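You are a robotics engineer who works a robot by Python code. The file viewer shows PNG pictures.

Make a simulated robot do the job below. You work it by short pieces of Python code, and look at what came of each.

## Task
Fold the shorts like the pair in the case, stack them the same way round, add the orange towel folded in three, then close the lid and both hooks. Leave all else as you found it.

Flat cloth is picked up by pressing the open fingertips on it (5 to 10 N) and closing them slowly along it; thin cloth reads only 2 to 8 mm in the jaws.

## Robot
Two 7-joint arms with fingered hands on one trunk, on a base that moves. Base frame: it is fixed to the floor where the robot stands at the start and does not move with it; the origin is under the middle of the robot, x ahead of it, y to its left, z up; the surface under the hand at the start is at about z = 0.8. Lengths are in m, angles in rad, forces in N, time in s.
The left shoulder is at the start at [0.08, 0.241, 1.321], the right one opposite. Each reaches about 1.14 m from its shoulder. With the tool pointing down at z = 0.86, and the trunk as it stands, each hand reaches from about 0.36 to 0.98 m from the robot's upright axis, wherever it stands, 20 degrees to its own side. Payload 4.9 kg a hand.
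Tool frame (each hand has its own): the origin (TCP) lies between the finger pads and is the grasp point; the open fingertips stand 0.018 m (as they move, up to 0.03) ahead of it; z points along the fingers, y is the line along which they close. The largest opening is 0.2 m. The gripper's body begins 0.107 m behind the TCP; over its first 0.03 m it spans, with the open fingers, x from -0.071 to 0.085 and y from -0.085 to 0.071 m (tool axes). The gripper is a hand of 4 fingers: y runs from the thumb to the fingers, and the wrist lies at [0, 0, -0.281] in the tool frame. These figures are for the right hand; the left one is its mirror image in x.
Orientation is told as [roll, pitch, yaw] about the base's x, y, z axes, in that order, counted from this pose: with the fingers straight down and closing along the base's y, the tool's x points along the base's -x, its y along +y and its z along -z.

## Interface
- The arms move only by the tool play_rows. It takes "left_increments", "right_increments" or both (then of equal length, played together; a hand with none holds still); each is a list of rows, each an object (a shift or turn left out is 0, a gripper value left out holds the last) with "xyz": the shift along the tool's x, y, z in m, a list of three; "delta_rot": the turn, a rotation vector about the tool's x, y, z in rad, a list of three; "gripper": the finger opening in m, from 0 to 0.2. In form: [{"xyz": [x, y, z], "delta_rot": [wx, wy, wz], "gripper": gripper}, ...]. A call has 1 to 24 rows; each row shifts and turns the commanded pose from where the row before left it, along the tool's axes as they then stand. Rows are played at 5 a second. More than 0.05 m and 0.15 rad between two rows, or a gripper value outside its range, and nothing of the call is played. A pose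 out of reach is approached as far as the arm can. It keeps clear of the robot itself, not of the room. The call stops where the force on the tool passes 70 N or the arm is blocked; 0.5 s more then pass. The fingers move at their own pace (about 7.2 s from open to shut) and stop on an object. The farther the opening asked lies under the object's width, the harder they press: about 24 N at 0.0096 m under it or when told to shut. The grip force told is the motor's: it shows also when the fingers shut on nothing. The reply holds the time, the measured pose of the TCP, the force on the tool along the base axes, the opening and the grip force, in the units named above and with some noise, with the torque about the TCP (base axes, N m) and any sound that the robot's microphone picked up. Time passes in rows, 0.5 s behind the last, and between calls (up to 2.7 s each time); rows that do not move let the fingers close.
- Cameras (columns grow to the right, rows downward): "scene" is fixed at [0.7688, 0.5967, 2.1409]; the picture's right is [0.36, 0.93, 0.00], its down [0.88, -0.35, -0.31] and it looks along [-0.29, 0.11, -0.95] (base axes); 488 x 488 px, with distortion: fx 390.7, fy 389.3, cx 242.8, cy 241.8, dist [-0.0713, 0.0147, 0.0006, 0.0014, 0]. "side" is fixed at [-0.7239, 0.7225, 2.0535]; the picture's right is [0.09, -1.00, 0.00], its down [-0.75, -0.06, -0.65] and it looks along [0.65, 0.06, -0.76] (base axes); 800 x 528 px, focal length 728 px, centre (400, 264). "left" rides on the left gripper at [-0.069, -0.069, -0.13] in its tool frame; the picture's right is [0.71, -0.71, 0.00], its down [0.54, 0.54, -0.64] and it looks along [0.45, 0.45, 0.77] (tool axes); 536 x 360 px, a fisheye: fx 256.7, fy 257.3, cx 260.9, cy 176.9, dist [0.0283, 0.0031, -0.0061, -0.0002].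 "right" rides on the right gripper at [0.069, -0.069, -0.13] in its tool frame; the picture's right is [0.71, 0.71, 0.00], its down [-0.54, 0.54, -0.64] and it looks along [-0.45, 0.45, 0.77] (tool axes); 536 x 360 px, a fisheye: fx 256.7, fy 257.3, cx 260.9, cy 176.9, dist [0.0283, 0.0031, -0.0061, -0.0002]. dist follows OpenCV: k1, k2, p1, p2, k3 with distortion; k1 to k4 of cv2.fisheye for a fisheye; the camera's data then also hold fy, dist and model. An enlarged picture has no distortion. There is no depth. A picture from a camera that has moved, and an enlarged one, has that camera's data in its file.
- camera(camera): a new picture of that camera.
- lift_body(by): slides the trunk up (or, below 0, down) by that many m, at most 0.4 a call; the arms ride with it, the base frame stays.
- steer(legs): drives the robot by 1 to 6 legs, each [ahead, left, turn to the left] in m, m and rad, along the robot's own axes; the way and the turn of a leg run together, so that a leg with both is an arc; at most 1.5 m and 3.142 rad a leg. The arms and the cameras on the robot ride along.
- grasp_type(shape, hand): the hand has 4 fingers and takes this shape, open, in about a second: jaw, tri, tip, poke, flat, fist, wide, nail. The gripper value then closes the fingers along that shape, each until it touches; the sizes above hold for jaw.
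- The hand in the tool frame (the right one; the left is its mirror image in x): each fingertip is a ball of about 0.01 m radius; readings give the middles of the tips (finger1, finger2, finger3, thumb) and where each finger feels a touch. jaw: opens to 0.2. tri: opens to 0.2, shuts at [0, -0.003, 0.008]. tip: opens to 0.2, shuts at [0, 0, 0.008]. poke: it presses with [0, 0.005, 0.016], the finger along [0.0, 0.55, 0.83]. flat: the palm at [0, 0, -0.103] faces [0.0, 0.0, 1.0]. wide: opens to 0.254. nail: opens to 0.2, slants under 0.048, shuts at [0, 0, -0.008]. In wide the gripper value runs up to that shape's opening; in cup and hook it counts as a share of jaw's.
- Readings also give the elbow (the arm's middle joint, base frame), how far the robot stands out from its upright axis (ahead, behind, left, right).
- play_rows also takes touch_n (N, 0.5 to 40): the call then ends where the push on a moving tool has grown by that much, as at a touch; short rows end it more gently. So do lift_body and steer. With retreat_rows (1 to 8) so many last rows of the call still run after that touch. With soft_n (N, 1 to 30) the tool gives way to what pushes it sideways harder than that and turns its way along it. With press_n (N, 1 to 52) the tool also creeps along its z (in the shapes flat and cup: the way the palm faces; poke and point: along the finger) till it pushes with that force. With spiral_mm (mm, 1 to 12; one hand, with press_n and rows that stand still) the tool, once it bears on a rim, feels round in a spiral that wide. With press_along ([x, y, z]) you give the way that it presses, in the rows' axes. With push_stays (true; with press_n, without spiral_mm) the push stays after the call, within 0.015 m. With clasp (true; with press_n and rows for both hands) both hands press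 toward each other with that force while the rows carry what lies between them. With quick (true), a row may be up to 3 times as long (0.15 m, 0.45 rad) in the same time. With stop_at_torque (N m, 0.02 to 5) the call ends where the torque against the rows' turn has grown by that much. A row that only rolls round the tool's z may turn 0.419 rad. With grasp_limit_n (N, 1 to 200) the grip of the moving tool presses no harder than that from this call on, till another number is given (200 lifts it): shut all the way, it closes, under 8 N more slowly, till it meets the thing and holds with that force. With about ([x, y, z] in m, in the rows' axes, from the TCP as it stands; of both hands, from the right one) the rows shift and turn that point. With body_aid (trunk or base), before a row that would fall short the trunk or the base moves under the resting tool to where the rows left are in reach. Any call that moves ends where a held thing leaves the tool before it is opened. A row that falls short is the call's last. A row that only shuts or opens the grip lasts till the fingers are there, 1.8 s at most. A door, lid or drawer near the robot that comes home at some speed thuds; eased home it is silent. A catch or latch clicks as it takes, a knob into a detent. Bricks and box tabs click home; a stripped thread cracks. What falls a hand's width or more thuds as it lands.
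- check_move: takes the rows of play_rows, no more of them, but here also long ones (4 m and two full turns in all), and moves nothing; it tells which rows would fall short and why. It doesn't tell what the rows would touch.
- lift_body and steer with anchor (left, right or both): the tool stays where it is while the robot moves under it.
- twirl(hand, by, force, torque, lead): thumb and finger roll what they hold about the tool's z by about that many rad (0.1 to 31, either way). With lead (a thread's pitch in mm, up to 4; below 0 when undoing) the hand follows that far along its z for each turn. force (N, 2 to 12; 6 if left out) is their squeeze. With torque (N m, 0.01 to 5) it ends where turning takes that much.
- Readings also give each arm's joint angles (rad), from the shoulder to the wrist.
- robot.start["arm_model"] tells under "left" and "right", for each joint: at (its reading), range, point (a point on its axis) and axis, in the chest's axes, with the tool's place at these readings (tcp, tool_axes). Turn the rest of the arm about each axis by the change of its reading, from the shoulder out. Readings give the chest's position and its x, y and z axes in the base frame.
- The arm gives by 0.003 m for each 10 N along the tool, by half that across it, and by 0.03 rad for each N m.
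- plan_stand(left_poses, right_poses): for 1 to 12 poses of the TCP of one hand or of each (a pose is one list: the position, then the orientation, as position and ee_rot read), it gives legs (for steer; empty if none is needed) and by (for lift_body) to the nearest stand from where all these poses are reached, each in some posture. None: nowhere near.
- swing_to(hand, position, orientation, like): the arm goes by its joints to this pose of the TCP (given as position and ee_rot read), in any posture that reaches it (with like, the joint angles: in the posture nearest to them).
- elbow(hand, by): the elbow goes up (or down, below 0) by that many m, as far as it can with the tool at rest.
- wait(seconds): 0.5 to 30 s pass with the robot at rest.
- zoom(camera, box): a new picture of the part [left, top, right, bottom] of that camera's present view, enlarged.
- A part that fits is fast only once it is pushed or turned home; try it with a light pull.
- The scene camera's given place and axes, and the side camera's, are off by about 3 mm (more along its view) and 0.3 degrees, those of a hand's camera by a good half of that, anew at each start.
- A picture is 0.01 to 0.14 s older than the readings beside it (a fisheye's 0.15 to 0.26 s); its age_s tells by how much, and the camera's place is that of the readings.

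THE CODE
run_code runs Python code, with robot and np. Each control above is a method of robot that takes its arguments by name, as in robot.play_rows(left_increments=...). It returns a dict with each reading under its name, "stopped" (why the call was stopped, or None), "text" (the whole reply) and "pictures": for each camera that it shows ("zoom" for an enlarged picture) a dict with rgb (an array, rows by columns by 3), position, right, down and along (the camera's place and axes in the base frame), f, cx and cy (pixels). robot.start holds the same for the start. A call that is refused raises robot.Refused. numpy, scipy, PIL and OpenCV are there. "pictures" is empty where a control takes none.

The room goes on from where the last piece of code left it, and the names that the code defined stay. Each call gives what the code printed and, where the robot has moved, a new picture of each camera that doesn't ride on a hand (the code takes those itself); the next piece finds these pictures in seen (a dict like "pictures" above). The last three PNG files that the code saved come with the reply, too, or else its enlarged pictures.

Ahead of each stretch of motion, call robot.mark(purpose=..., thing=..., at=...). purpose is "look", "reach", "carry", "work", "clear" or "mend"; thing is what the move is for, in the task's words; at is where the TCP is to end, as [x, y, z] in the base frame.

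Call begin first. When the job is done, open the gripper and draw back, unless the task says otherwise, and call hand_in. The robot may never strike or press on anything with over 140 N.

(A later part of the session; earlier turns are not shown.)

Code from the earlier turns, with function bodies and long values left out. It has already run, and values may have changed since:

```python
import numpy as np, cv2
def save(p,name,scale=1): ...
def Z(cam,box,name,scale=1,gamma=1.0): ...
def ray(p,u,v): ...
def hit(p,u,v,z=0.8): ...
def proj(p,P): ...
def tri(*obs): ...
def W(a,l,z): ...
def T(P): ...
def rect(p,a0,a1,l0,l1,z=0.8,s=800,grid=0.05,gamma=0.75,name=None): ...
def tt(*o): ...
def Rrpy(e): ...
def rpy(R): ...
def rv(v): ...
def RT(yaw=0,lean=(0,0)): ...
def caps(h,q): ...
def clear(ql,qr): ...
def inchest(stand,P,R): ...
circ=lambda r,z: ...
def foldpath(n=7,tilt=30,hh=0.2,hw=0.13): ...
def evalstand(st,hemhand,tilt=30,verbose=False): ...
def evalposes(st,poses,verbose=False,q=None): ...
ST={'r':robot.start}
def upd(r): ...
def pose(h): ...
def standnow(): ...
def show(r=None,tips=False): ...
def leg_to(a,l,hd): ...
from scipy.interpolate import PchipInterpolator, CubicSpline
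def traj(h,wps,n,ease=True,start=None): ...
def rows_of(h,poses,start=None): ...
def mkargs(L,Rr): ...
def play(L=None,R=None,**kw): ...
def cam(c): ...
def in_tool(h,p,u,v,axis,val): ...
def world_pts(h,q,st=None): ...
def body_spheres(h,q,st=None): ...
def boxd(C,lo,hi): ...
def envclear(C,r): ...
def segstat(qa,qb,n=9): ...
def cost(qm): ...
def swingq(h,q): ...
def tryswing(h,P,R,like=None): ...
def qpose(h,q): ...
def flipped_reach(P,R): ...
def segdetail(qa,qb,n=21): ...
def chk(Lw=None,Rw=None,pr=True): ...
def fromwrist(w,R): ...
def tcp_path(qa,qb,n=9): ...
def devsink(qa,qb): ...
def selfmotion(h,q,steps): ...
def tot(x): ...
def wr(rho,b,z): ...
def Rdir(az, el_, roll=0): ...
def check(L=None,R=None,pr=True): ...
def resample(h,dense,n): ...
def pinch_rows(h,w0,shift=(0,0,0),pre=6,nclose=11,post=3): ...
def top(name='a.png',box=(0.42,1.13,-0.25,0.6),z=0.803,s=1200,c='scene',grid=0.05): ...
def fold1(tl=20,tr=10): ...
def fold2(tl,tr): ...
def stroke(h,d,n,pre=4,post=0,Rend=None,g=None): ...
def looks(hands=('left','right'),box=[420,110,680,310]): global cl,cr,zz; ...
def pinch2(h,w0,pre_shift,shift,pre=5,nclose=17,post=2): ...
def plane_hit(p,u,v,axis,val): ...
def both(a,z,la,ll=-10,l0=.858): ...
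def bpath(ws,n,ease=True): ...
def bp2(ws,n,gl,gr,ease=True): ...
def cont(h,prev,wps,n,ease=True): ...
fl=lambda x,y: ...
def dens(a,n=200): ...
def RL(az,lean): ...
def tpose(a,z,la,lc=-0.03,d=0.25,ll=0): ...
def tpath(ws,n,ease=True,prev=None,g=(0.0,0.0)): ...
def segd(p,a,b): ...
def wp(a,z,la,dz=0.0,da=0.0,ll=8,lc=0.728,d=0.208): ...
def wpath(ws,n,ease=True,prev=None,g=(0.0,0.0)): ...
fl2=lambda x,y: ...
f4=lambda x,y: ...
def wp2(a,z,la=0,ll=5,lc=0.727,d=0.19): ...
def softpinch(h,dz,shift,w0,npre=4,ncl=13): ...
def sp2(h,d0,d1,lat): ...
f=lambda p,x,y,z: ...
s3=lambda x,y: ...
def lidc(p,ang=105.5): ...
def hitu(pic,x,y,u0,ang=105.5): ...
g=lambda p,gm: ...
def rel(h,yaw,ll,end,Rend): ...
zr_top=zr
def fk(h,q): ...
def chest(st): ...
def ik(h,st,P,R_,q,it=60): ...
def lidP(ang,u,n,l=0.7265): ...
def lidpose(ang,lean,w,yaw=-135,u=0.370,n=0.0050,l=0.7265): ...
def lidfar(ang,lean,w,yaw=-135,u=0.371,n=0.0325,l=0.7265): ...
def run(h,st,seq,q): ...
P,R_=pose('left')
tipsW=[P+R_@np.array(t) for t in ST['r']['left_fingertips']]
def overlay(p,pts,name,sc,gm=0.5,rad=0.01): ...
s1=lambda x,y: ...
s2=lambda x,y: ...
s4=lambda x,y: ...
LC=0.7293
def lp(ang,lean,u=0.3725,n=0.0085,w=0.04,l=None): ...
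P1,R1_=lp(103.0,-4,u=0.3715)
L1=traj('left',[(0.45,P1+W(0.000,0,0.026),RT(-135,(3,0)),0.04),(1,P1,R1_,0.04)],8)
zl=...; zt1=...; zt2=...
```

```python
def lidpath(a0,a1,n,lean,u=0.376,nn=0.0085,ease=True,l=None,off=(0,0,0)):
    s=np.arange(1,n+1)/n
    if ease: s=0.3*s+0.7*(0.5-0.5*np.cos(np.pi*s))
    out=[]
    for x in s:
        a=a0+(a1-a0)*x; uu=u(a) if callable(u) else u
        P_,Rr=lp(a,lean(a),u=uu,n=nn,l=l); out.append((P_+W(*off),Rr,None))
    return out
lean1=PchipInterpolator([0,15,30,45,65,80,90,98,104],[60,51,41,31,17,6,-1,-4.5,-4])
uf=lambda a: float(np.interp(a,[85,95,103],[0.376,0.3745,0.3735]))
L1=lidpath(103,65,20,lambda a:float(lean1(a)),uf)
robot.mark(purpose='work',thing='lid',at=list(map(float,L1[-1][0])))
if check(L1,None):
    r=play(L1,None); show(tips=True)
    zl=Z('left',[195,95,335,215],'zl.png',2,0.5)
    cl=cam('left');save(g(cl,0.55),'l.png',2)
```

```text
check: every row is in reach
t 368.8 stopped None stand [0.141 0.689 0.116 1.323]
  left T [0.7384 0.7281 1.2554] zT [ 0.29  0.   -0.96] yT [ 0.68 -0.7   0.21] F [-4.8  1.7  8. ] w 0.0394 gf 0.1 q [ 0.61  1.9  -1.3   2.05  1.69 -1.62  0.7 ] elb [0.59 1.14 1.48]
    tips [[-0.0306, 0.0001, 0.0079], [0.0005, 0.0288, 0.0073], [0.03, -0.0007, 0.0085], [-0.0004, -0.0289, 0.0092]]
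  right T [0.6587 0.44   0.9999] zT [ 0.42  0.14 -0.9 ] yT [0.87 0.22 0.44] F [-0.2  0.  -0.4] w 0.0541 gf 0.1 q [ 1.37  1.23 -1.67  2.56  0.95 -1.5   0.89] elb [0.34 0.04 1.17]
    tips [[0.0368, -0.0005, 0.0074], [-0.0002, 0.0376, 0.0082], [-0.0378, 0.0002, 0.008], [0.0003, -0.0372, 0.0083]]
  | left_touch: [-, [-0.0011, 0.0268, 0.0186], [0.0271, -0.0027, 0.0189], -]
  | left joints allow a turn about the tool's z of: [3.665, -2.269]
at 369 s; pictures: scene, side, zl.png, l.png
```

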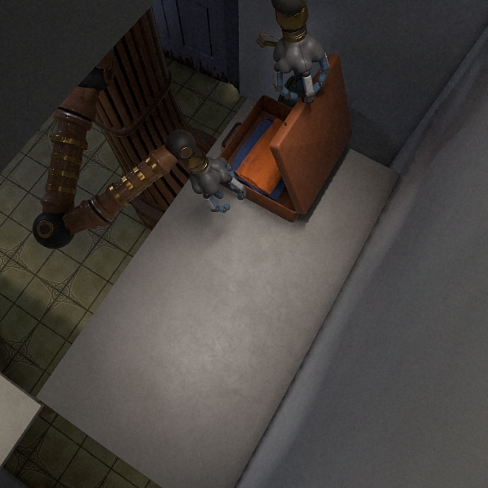

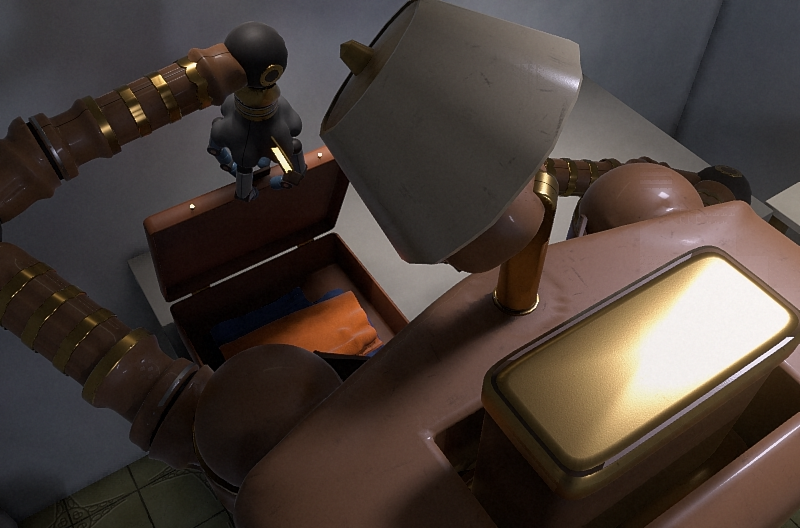

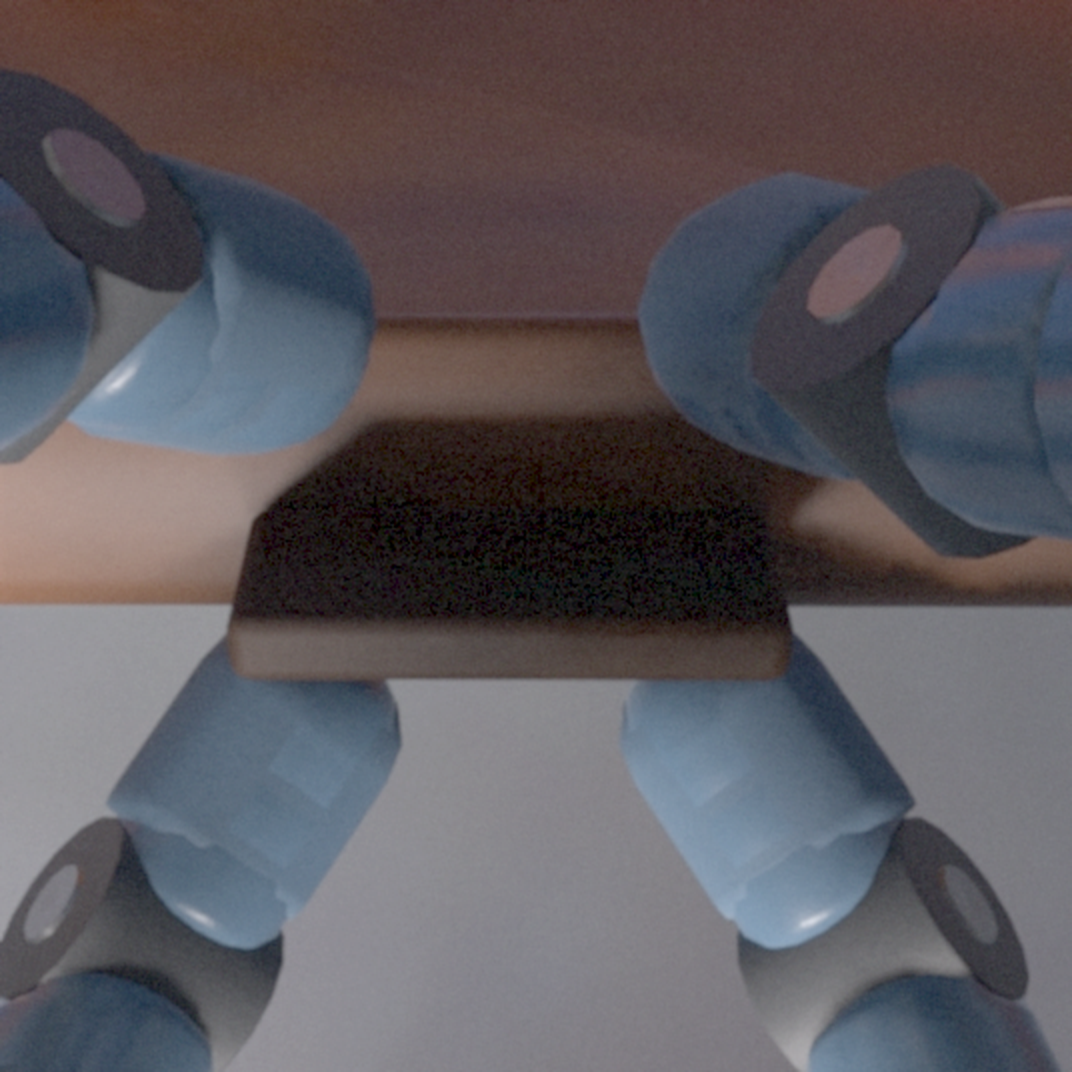

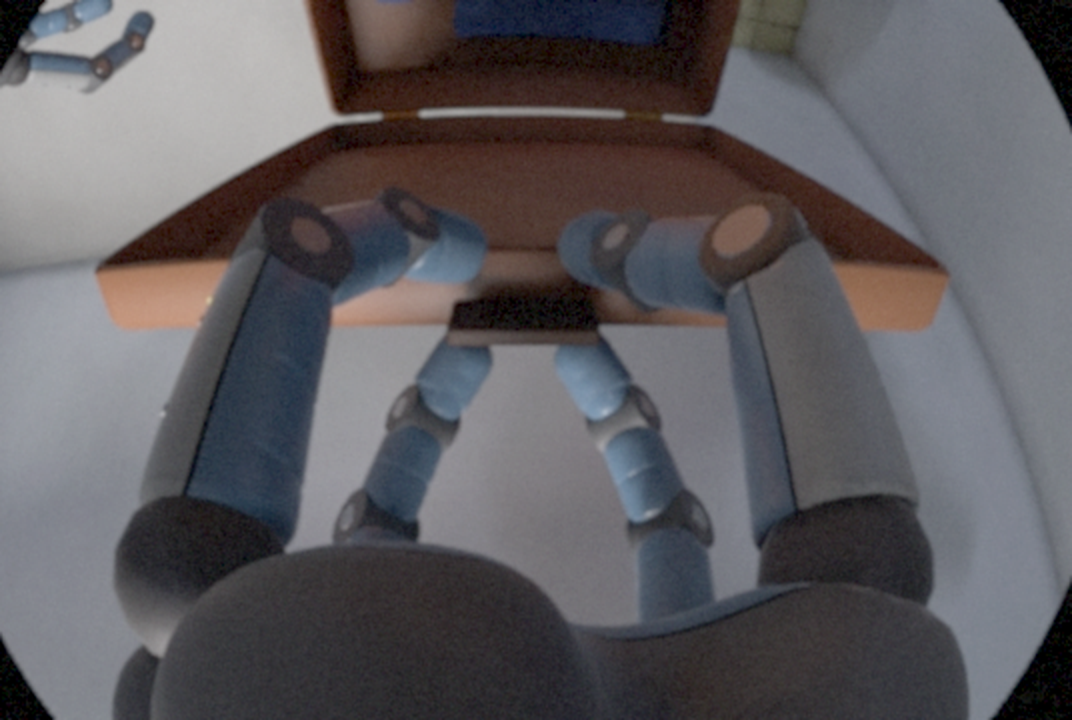

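```python
Pc=L1[-1][0]+W(-0.0003,0,-0.002)          # commanded pose now
offm=T(pose('left')[0]-Pc); print(offm.round(4))
lean2=lambda a: float(np.interp(a,[60,62.5,65],[31,26,17]))
uf=lambda a: float(np.interp(a,[60,63,65],[0.3755,0.376,0.3745]))
L1=lidpath(65,60,6,lean2,uf,off=offm)
robot.mark(purpose='work',thing='lid',at=list(map(float,L1[-1][0]-W(*offm))))
if check(L1,None):
    r=play(L1,None); show(tips=True); print(T(L1[-1][0])-offm)
    zl=Z('left',[195,95,335,215],'zl.png',2,0.5)
```

```text
[-0.0017 -0.0012  0.0037]
check: every row is in reach
t 370.9 stopped None stand [0.141 0.689 0.116 1.323]
  left T [0.7072 0.7281 1.2434] zT [ 0.51 -0.   -0.86] yT [ 0.61 -0.71  0.36] F [ 0.  -0.1 -0.8] w 0.0406 gf 0.0 q [ 0.62  1.89 -1.28  2.31  1.46 -1.64  0.92] elb [0.58 1.14 1.47]
    tips [[-0.0306, 0.0001, 0.0079], [0.0002, 0.0301, 0.0085], [0.0304, -0.0001, 0.0092], [0.0004, -0.0296, 0.0078]]
  right T [0.6592 0.4399 0.9998] zT [ 0.42  0.14 -0.9 ] yT [0.87 0.22 0.44] F [0.3 0.  0.3] w 0.0541 gf 0.1 q [ 1.37  1.23 -1.67  2.56  0.95 -1.5   0.89] elb [0.34 0.04 1.17]
    tips [[0.0368, -0.0005, 0.0074], [-0.0002, 0.0376, 0.0082], [-0.0378, 0.0002, 0.008], [0.0003, -0.0372, 0.0083]]
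  | left_touch: [-, -, -, [0.006, -0.0234, 0.0083]]
  | left joints allow a turn about the tool's z of: [3.84, -2.094]
[0.7074 0.7293 1.2427]
at 371 s; pictures: scene, side, zl.png
```

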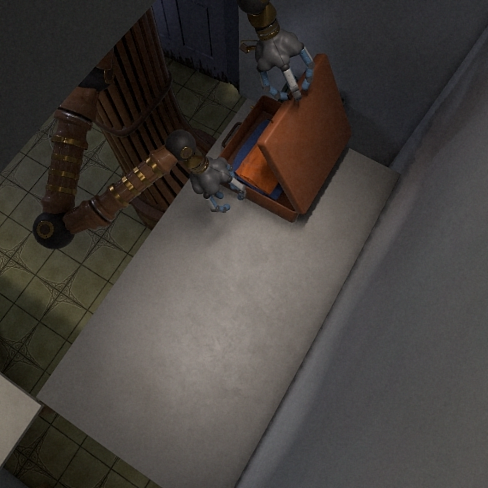

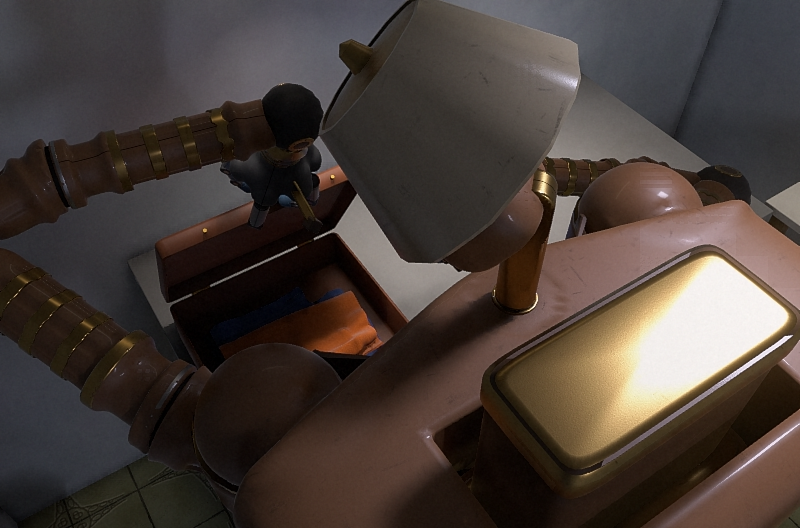

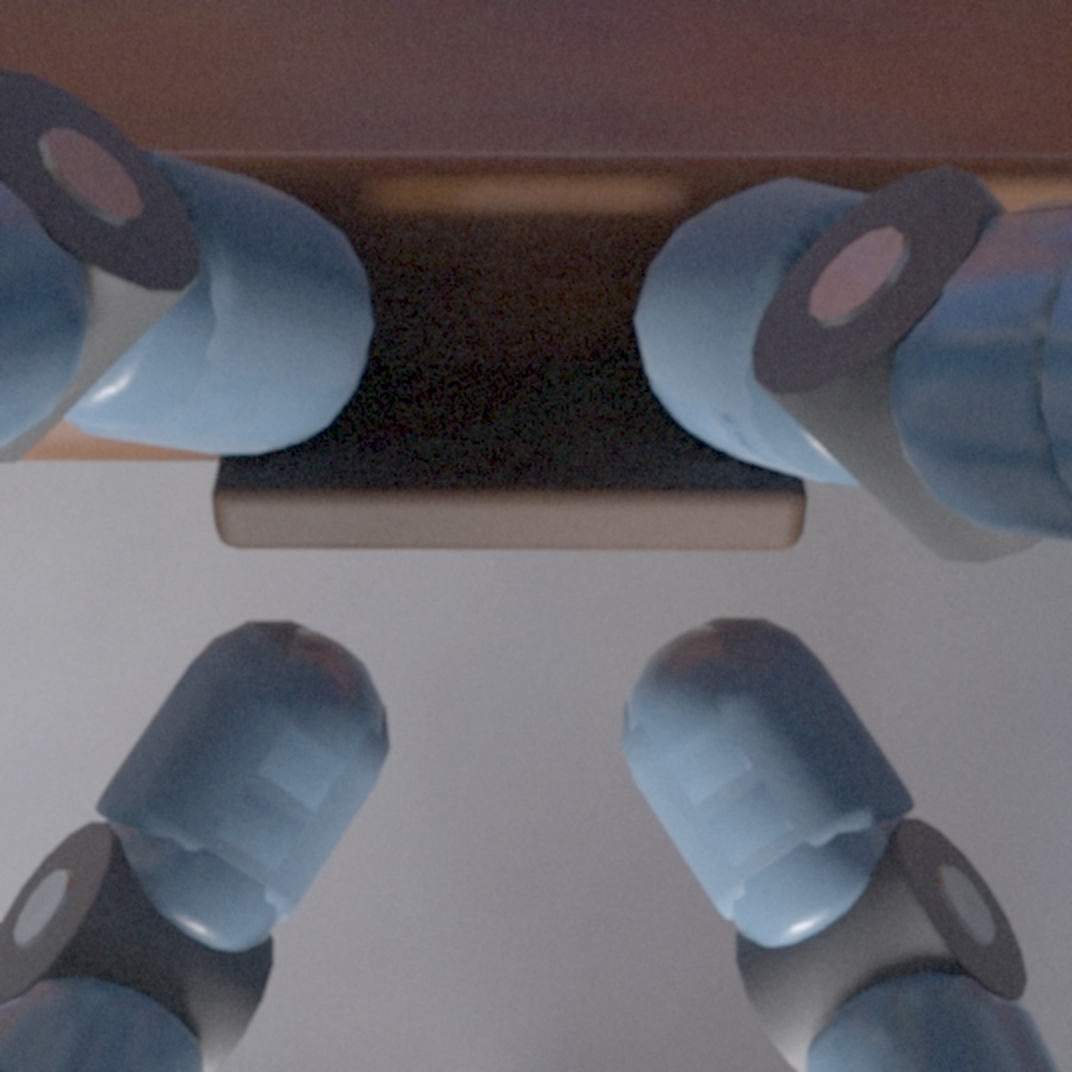

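```python
robot.mark(purpose='work',thing='lid',at=list(map(float,pose('left')[0])))
r=upd(robot.steer(legs=[leg_to(-0.17,0.72,0)],anchor='left')); show(tips=True)
zl=Z('left',[195,95,335,215],'zl.png',2,0.5)
```

```text
t 377.8 stopped None stand [-0.182  0.72  -0.114  1.322]
  left T [0.698  0.7242 1.2428] zT [ 0.51 -0.01 -0.86] yT [ 0.6  -0.71  0.36] F [-3.4  0.8 -0.9] w 0.0404 gf 0.1 q [ 0.35  1.79 -1.47  1.41  1.3  -1.44  0.3 ] elb [0.32 1.07 1.43]
    tips [[-0.0306, 0.0001, 0.0079], [0.0002, 0.0301, 0.0085], [0.0304, -0.0001, 0.0092], [0.0004, -0.0296, 0.0078]]
  right T [0.3361 0.4681 0.9997] zT [ 0.42  0.13 -0.9 ] yT [0.87 0.21 0.44] F [-0.1  0.5 -2.7] w 0.0541 gf 0.0 q [ 1.37  1.23 -1.67  2.57  0.95 -1.5   0.9 ] elb [0.02 0.08 1.17]
    tips [[0.0368, -0.0005, 0.0074], [-0.0002, 0.0376, 0.0082], [-0.0378, 0.0002, 0.008], [0.0003, -0.0372, 0.0083]]
  | left_touch: [-, -, -, [0.0061, -0.0235, 0.0083]]
at 378 s; pictures: scene, side, zl.png
```

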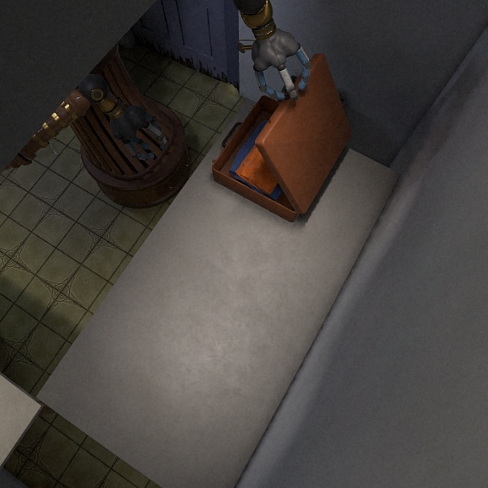

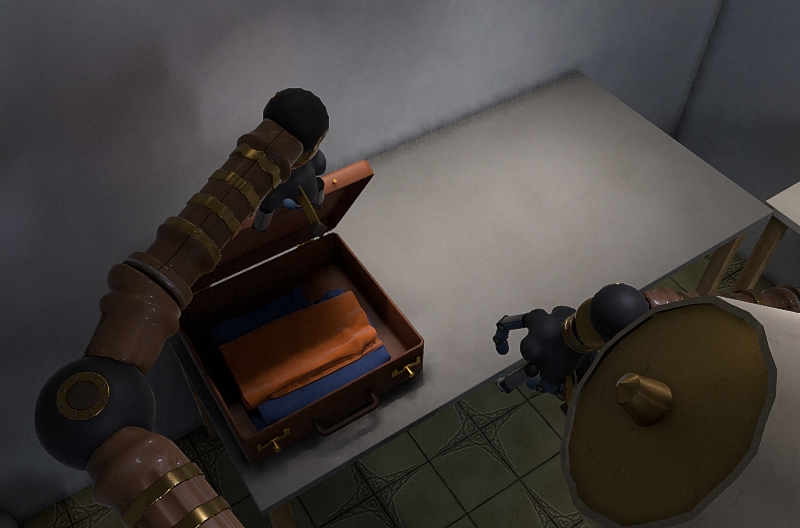

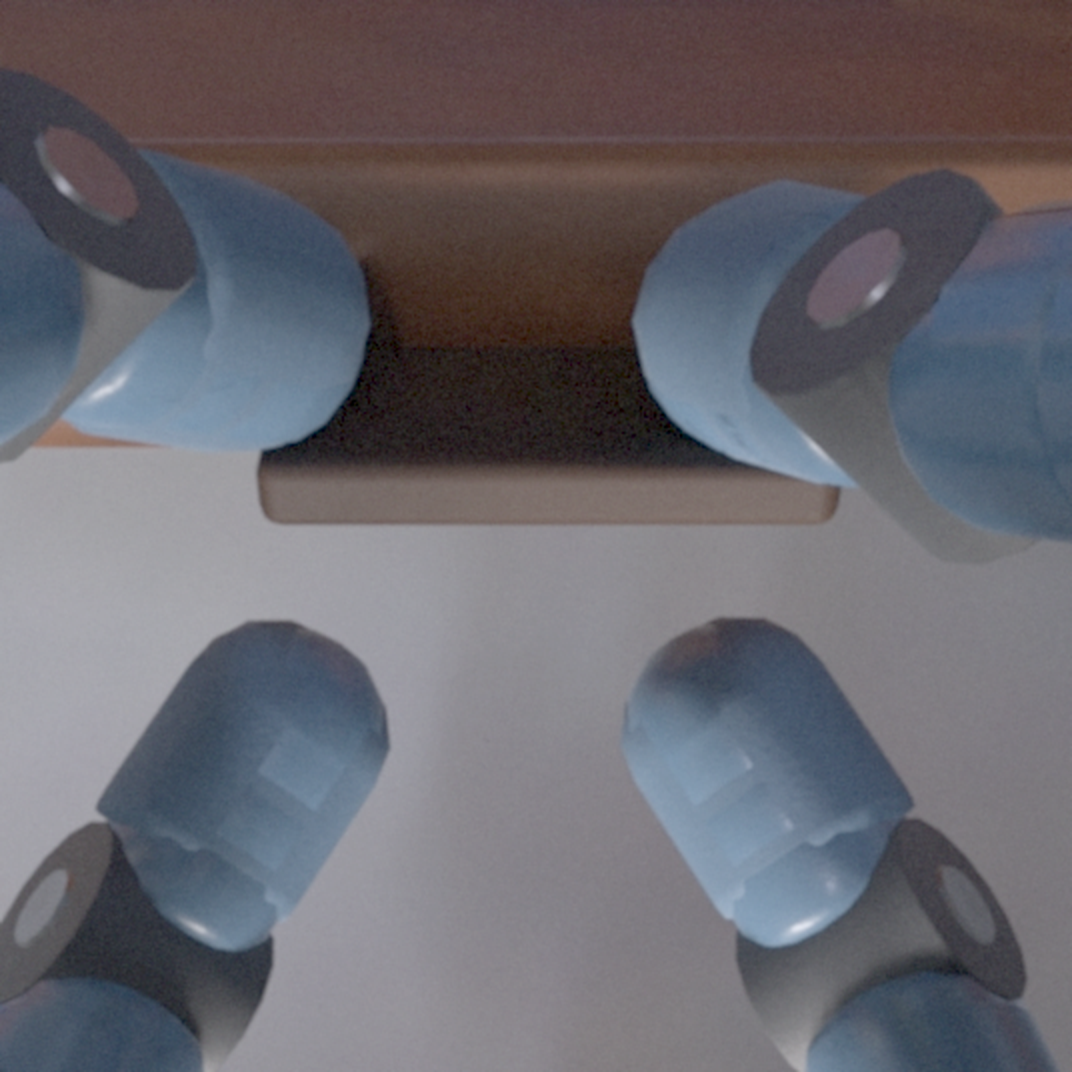

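```python
zc=Z('side',[240,335,440,467],'zc.png',1.4,0.5)
print(T(np.array(zr_top['position'])))
for z in (0.89,0.895,0.90):
    print(z,'rim outer',T(hit(zr_top,536/2,203/2,z)).round(4),'rim inner',T(hit(zr_top,536/2,238/2,z)).round(4))
print('wall at handle',T(hit(zr_top,350/2,186/2,0.85)).round(4),T(hit(zr_top,747/2,181/2,0.85)).round(4))
for z in (0.85,0.856):
    print(z,'knob end',T(hit(zr_top,38/2,65/2,z)).round(4),'knob base',T(hit(zr_top,45/2,167/2,z)).round(4),'pivot',T(hit(zr_top,160/2,167/2,z)).round(4),'pivot L',T(hit(zr_top,988/2,157/2,z)).round(4))
cr=cam('right');save(g(cr,0.6),'r.png',2)
```

```text
[0.4902 0.5824 1.139 ]
0.89 rim outer [0.5125 0.7035 0.89  ] rim inner [0.5192 0.7057 0.89  ]
0.895 rim outer [0.512  0.7011 0.895 ] rim inner [0.5186 0.7032 0.895 ]
0.9 rim outer [0.5116 0.6987 0.9   ] rim inner [0.5181 0.7008 0.9   ]
wall at handle [0.5122 0.6678 0.85  ] [0.5115 0.7859 0.85  ]
0.85 knob end [0.4894 0.5857 0.85  ] knob base [0.5081 0.5852 0.85  ] pivot [0.5081 0.6154 0.85  ] pivot L [0.5064 0.8603 0.85  ]
0.856 knob end [0.4894 0.5857 0.856 ] knob base [0.5077 0.5852 0.856 ] pivot [0.5078 0.6147 0.856 ] pivot L [0.5061 0.8545 0.856 ]
at 378 s; pictures: zc.png, r.png
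```

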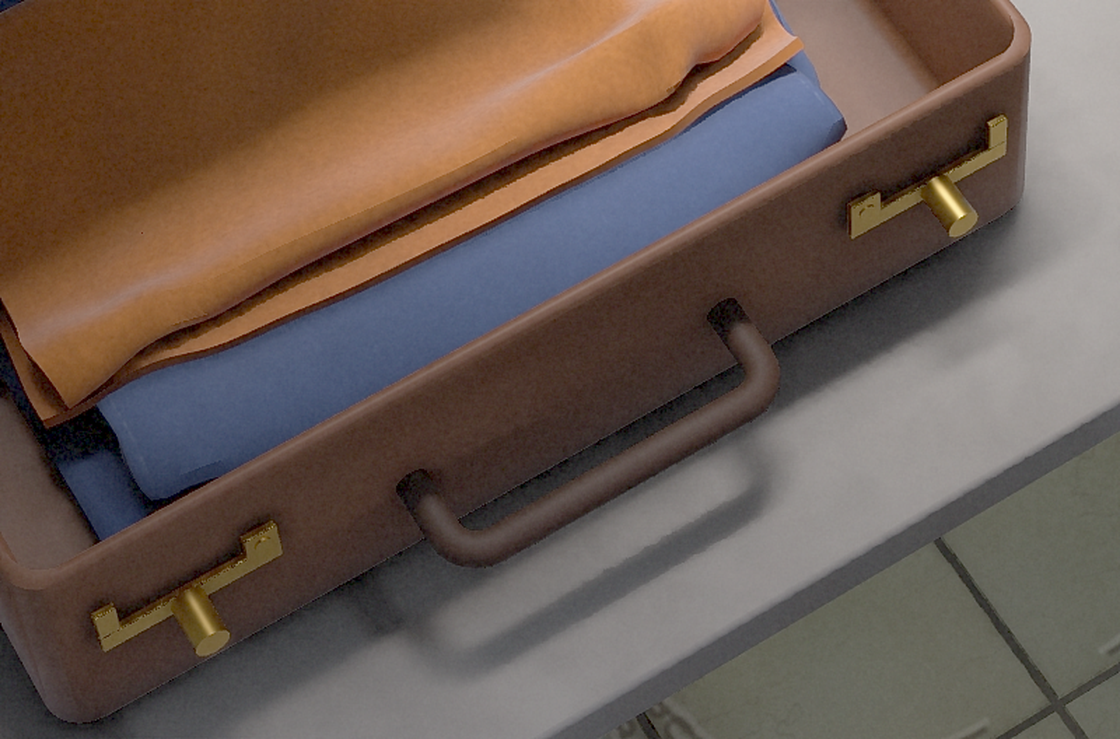

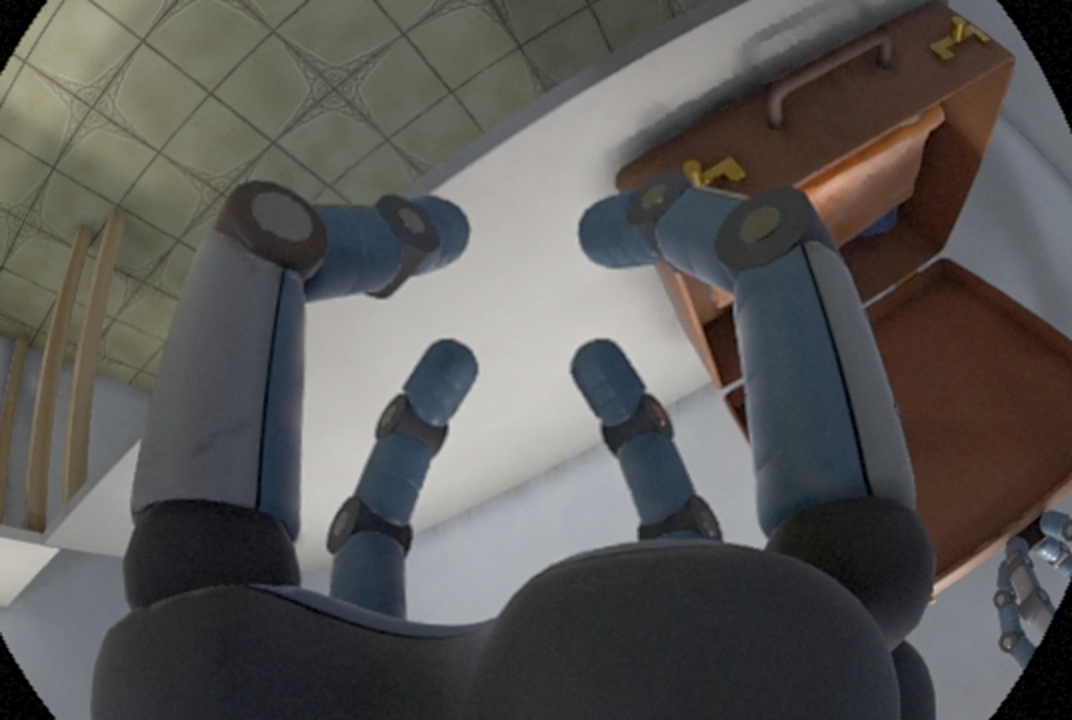

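```python
lean3=PchipInterpolator([-2,15,30,45,59],[63,54,46,38,31])
uf=lambda a: float(np.interp(a,[53,58.7],[0.375,0.3795]))
L1=lidpath(58.7,2.0,24,lambda a:float(lean3(a)),uf,l=0.7285)
L1=[(p+W(0,-0.004*max(0,1-(i+1)/5),0),R_,gg) for i,(p,R_,gg) in enumerate(L1)]
print(T(L1[0][0]).round(4),T(L1[-1][0]).round(4))
robot.mark(purpose='work',thing='lid',at=list(map(float,lp(0,62,u=0.375,l=0.7285)[0])))
if check(L1,None):
    r=play(L1,None); show(tips=True)
    zl=Z('left',[195,95,335,215],'zl.png',2,0.5)
    cl=cam('left');save(g(cl,0.55),'l.png',2)
    zc=Z('side',[240,315,440,447],'zc.png',1.4,0.5)
```

```text
[0.693  0.7253 1.2386] [0.5026 0.7285 0.9395]
check: every row is in reach
t 383.1 stopped None stand [-0.182  0.72  -0.114  1.322]
  left T [0.5026 0.7283 0.9388] zT [ 0.87  0.   -0.49] yT [ 0.34 -0.71  0.62] F [-0.8  0.4 -1.4] w 0.0394 gf 0.0 q [ 0.42  1.43 -2.11  2.13  0.13 -1.62  1.23] elb [0.32 1.11 1.24]
    tips [[-0.0287, -0.0001, 0.0084], [0.0002, 0.0301, 0.0085], [0.0295, -0.0001, 0.0078], [0.0004, -0.0296, 0.0078]]
  right T [0.3365 0.4681 0.9996] zT [ 0.42  0.13 -0.9 ] yT [0.87 0.21 0.44] F [ 0.8 -0.3 -1.6] w 0.0541 gf 0.2 q [ 1.37  1.23 -1.67  2.56  0.95 -1.5   0.9 ] elb [0.02 0.08 1.17]
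    tips [[0.0368, -0.0005, 0.0074], [-0.0002, 0.0376, 0.0082], [-0.0378, 0.0002, 0.008], [0.0003, -0.0372, 0.0083]]
  | left_touch: [[-0.0241, 0.0051, 0.0044], -, -, [0.0061, -0.0269, -0.0007]]
  | left joints allow a turn about the tool's z of: [4.887, -3.142]
at 383 s; pictures: scene, side, zl.png, l.png, zc.png
```

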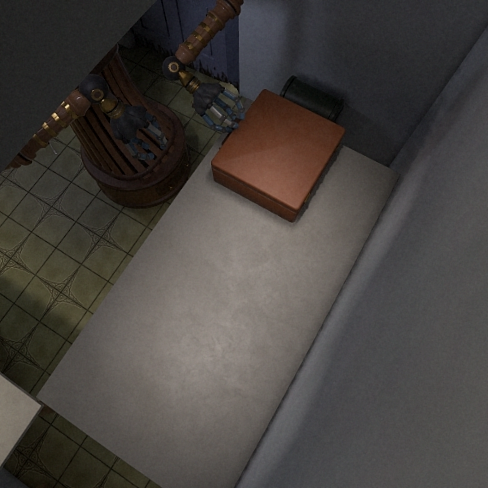

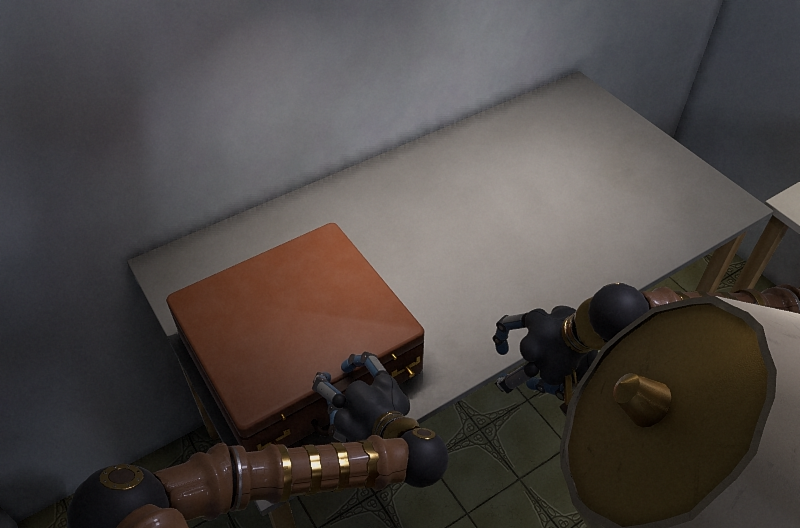

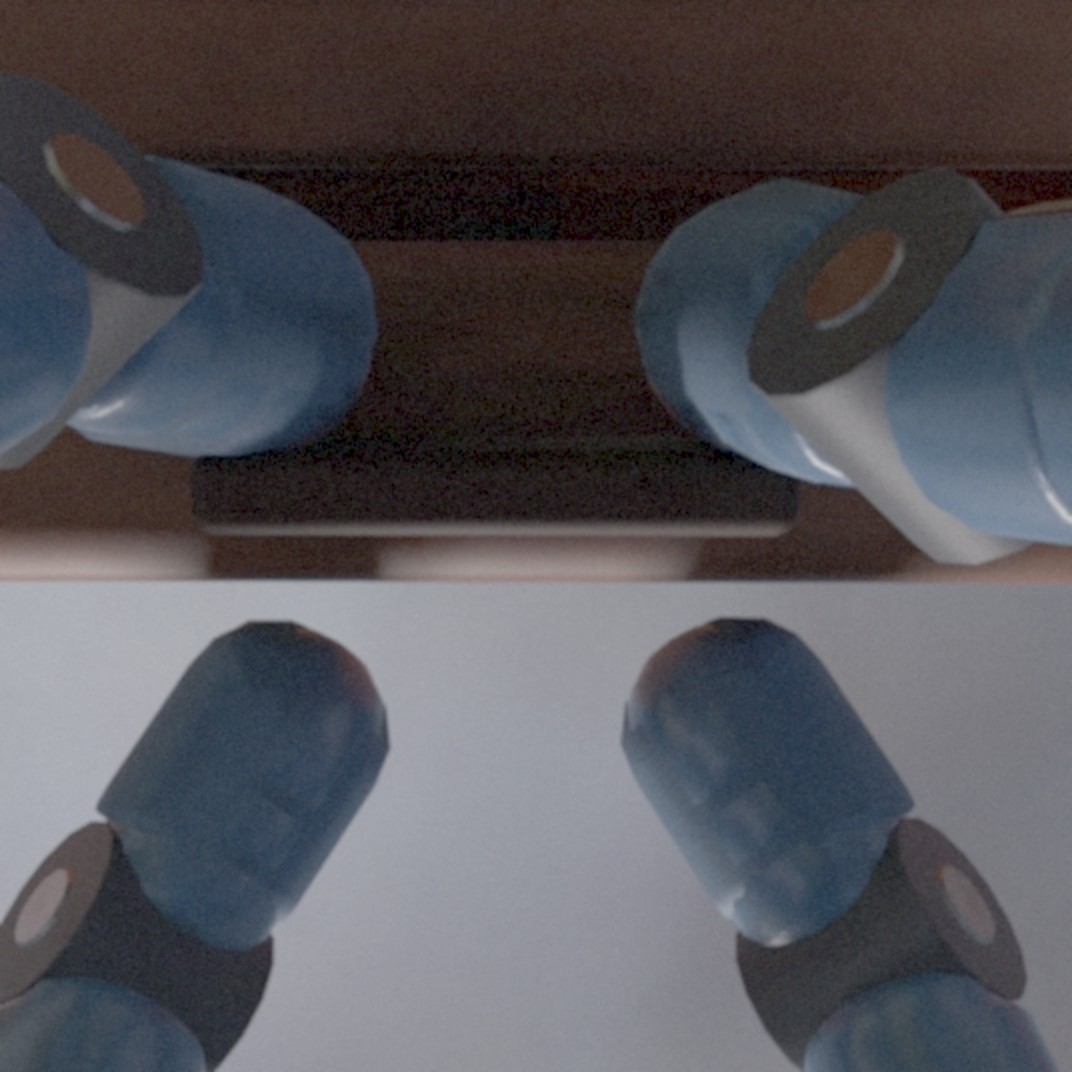

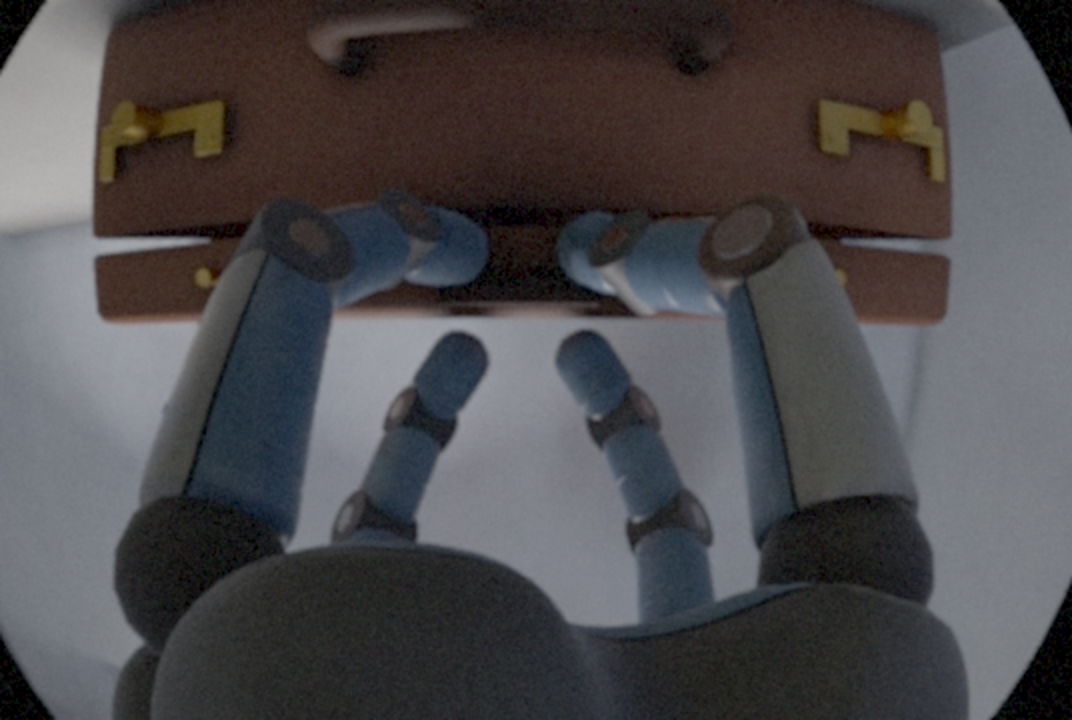

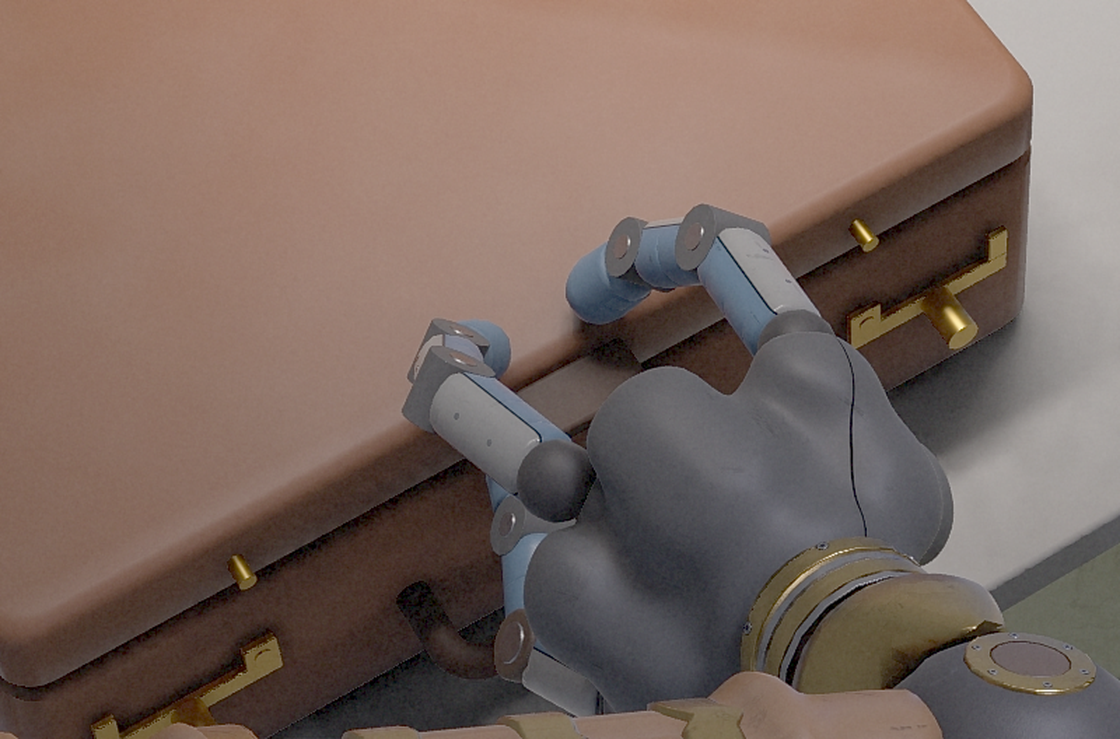

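```python
P,R_=pose('left')
robot.mark(purpose='work',thing='lid',at=list(map(float,P+W(0,0,-0.0135))))
L1=[(P+W(0,0,-d),R_,None) for d in (0.002,0.0045,0.007,0.009,0.0105,0.012,0.0135)]
r=play(L1,None); show(tips=True)
zhr=Z('left',[35,30,135,160],'zhr.png',2,0.45)
zhl=Z('left',[390,30,490,160],'zhl.png',2,0.45)
zc=Z('side',[240,315,440,447],'zc.png',1.4,0.5)
```

```text
t 384.9 stopped None stand [-0.182  0.72  -0.114  1.323]
  left T [0.5023 0.7287 0.9286] zT [ 0.88  0.   -0.48] yT [ 0.34 -0.71  0.62] F [-0.8 -0.5  6.3] w 0.0408 gf 0.0 q [ 0.42  1.42 -2.13  2.12  0.12 -1.61  1.24] elb [0.32 1.1  1.23]
    tips [[-0.0305, -0.0001, 0.0075], [0.0014, 0.031, 0.0072], [0.0307, 0.0019, 0.0089], [0.0005, -0.0293, 0.0081]]
  right T [0.3362 0.4681 0.9996] zT [ 0.42  0.13 -0.9 ] yT [0.87 0.21 0.44] F [ 0.6 -0.2 -1.7] w 0.0541 gf 0.1 q [ 1.37  1.23 -1.67  2.56  0.95 -1.5   0.89] elb [0.02 0.08 1.17]
    tips [[0.0368, -0.0005, 0.0074], [-0.0002, 0.0376, 0.0082], [-0.0378, 0.0002, 0.008], [0.0003, -0.0372, 0.0083]]
  | left_touch: [-, [-0.0054, 0.0284, 0.02], [0.0293, -0.0038, 0.0199], -]
  | left joints allow a turn about the tool's z of: [4.712, -3.142]
at 385 s; pictures: scene, side, zhr.png, zhl.png, zc.png
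```

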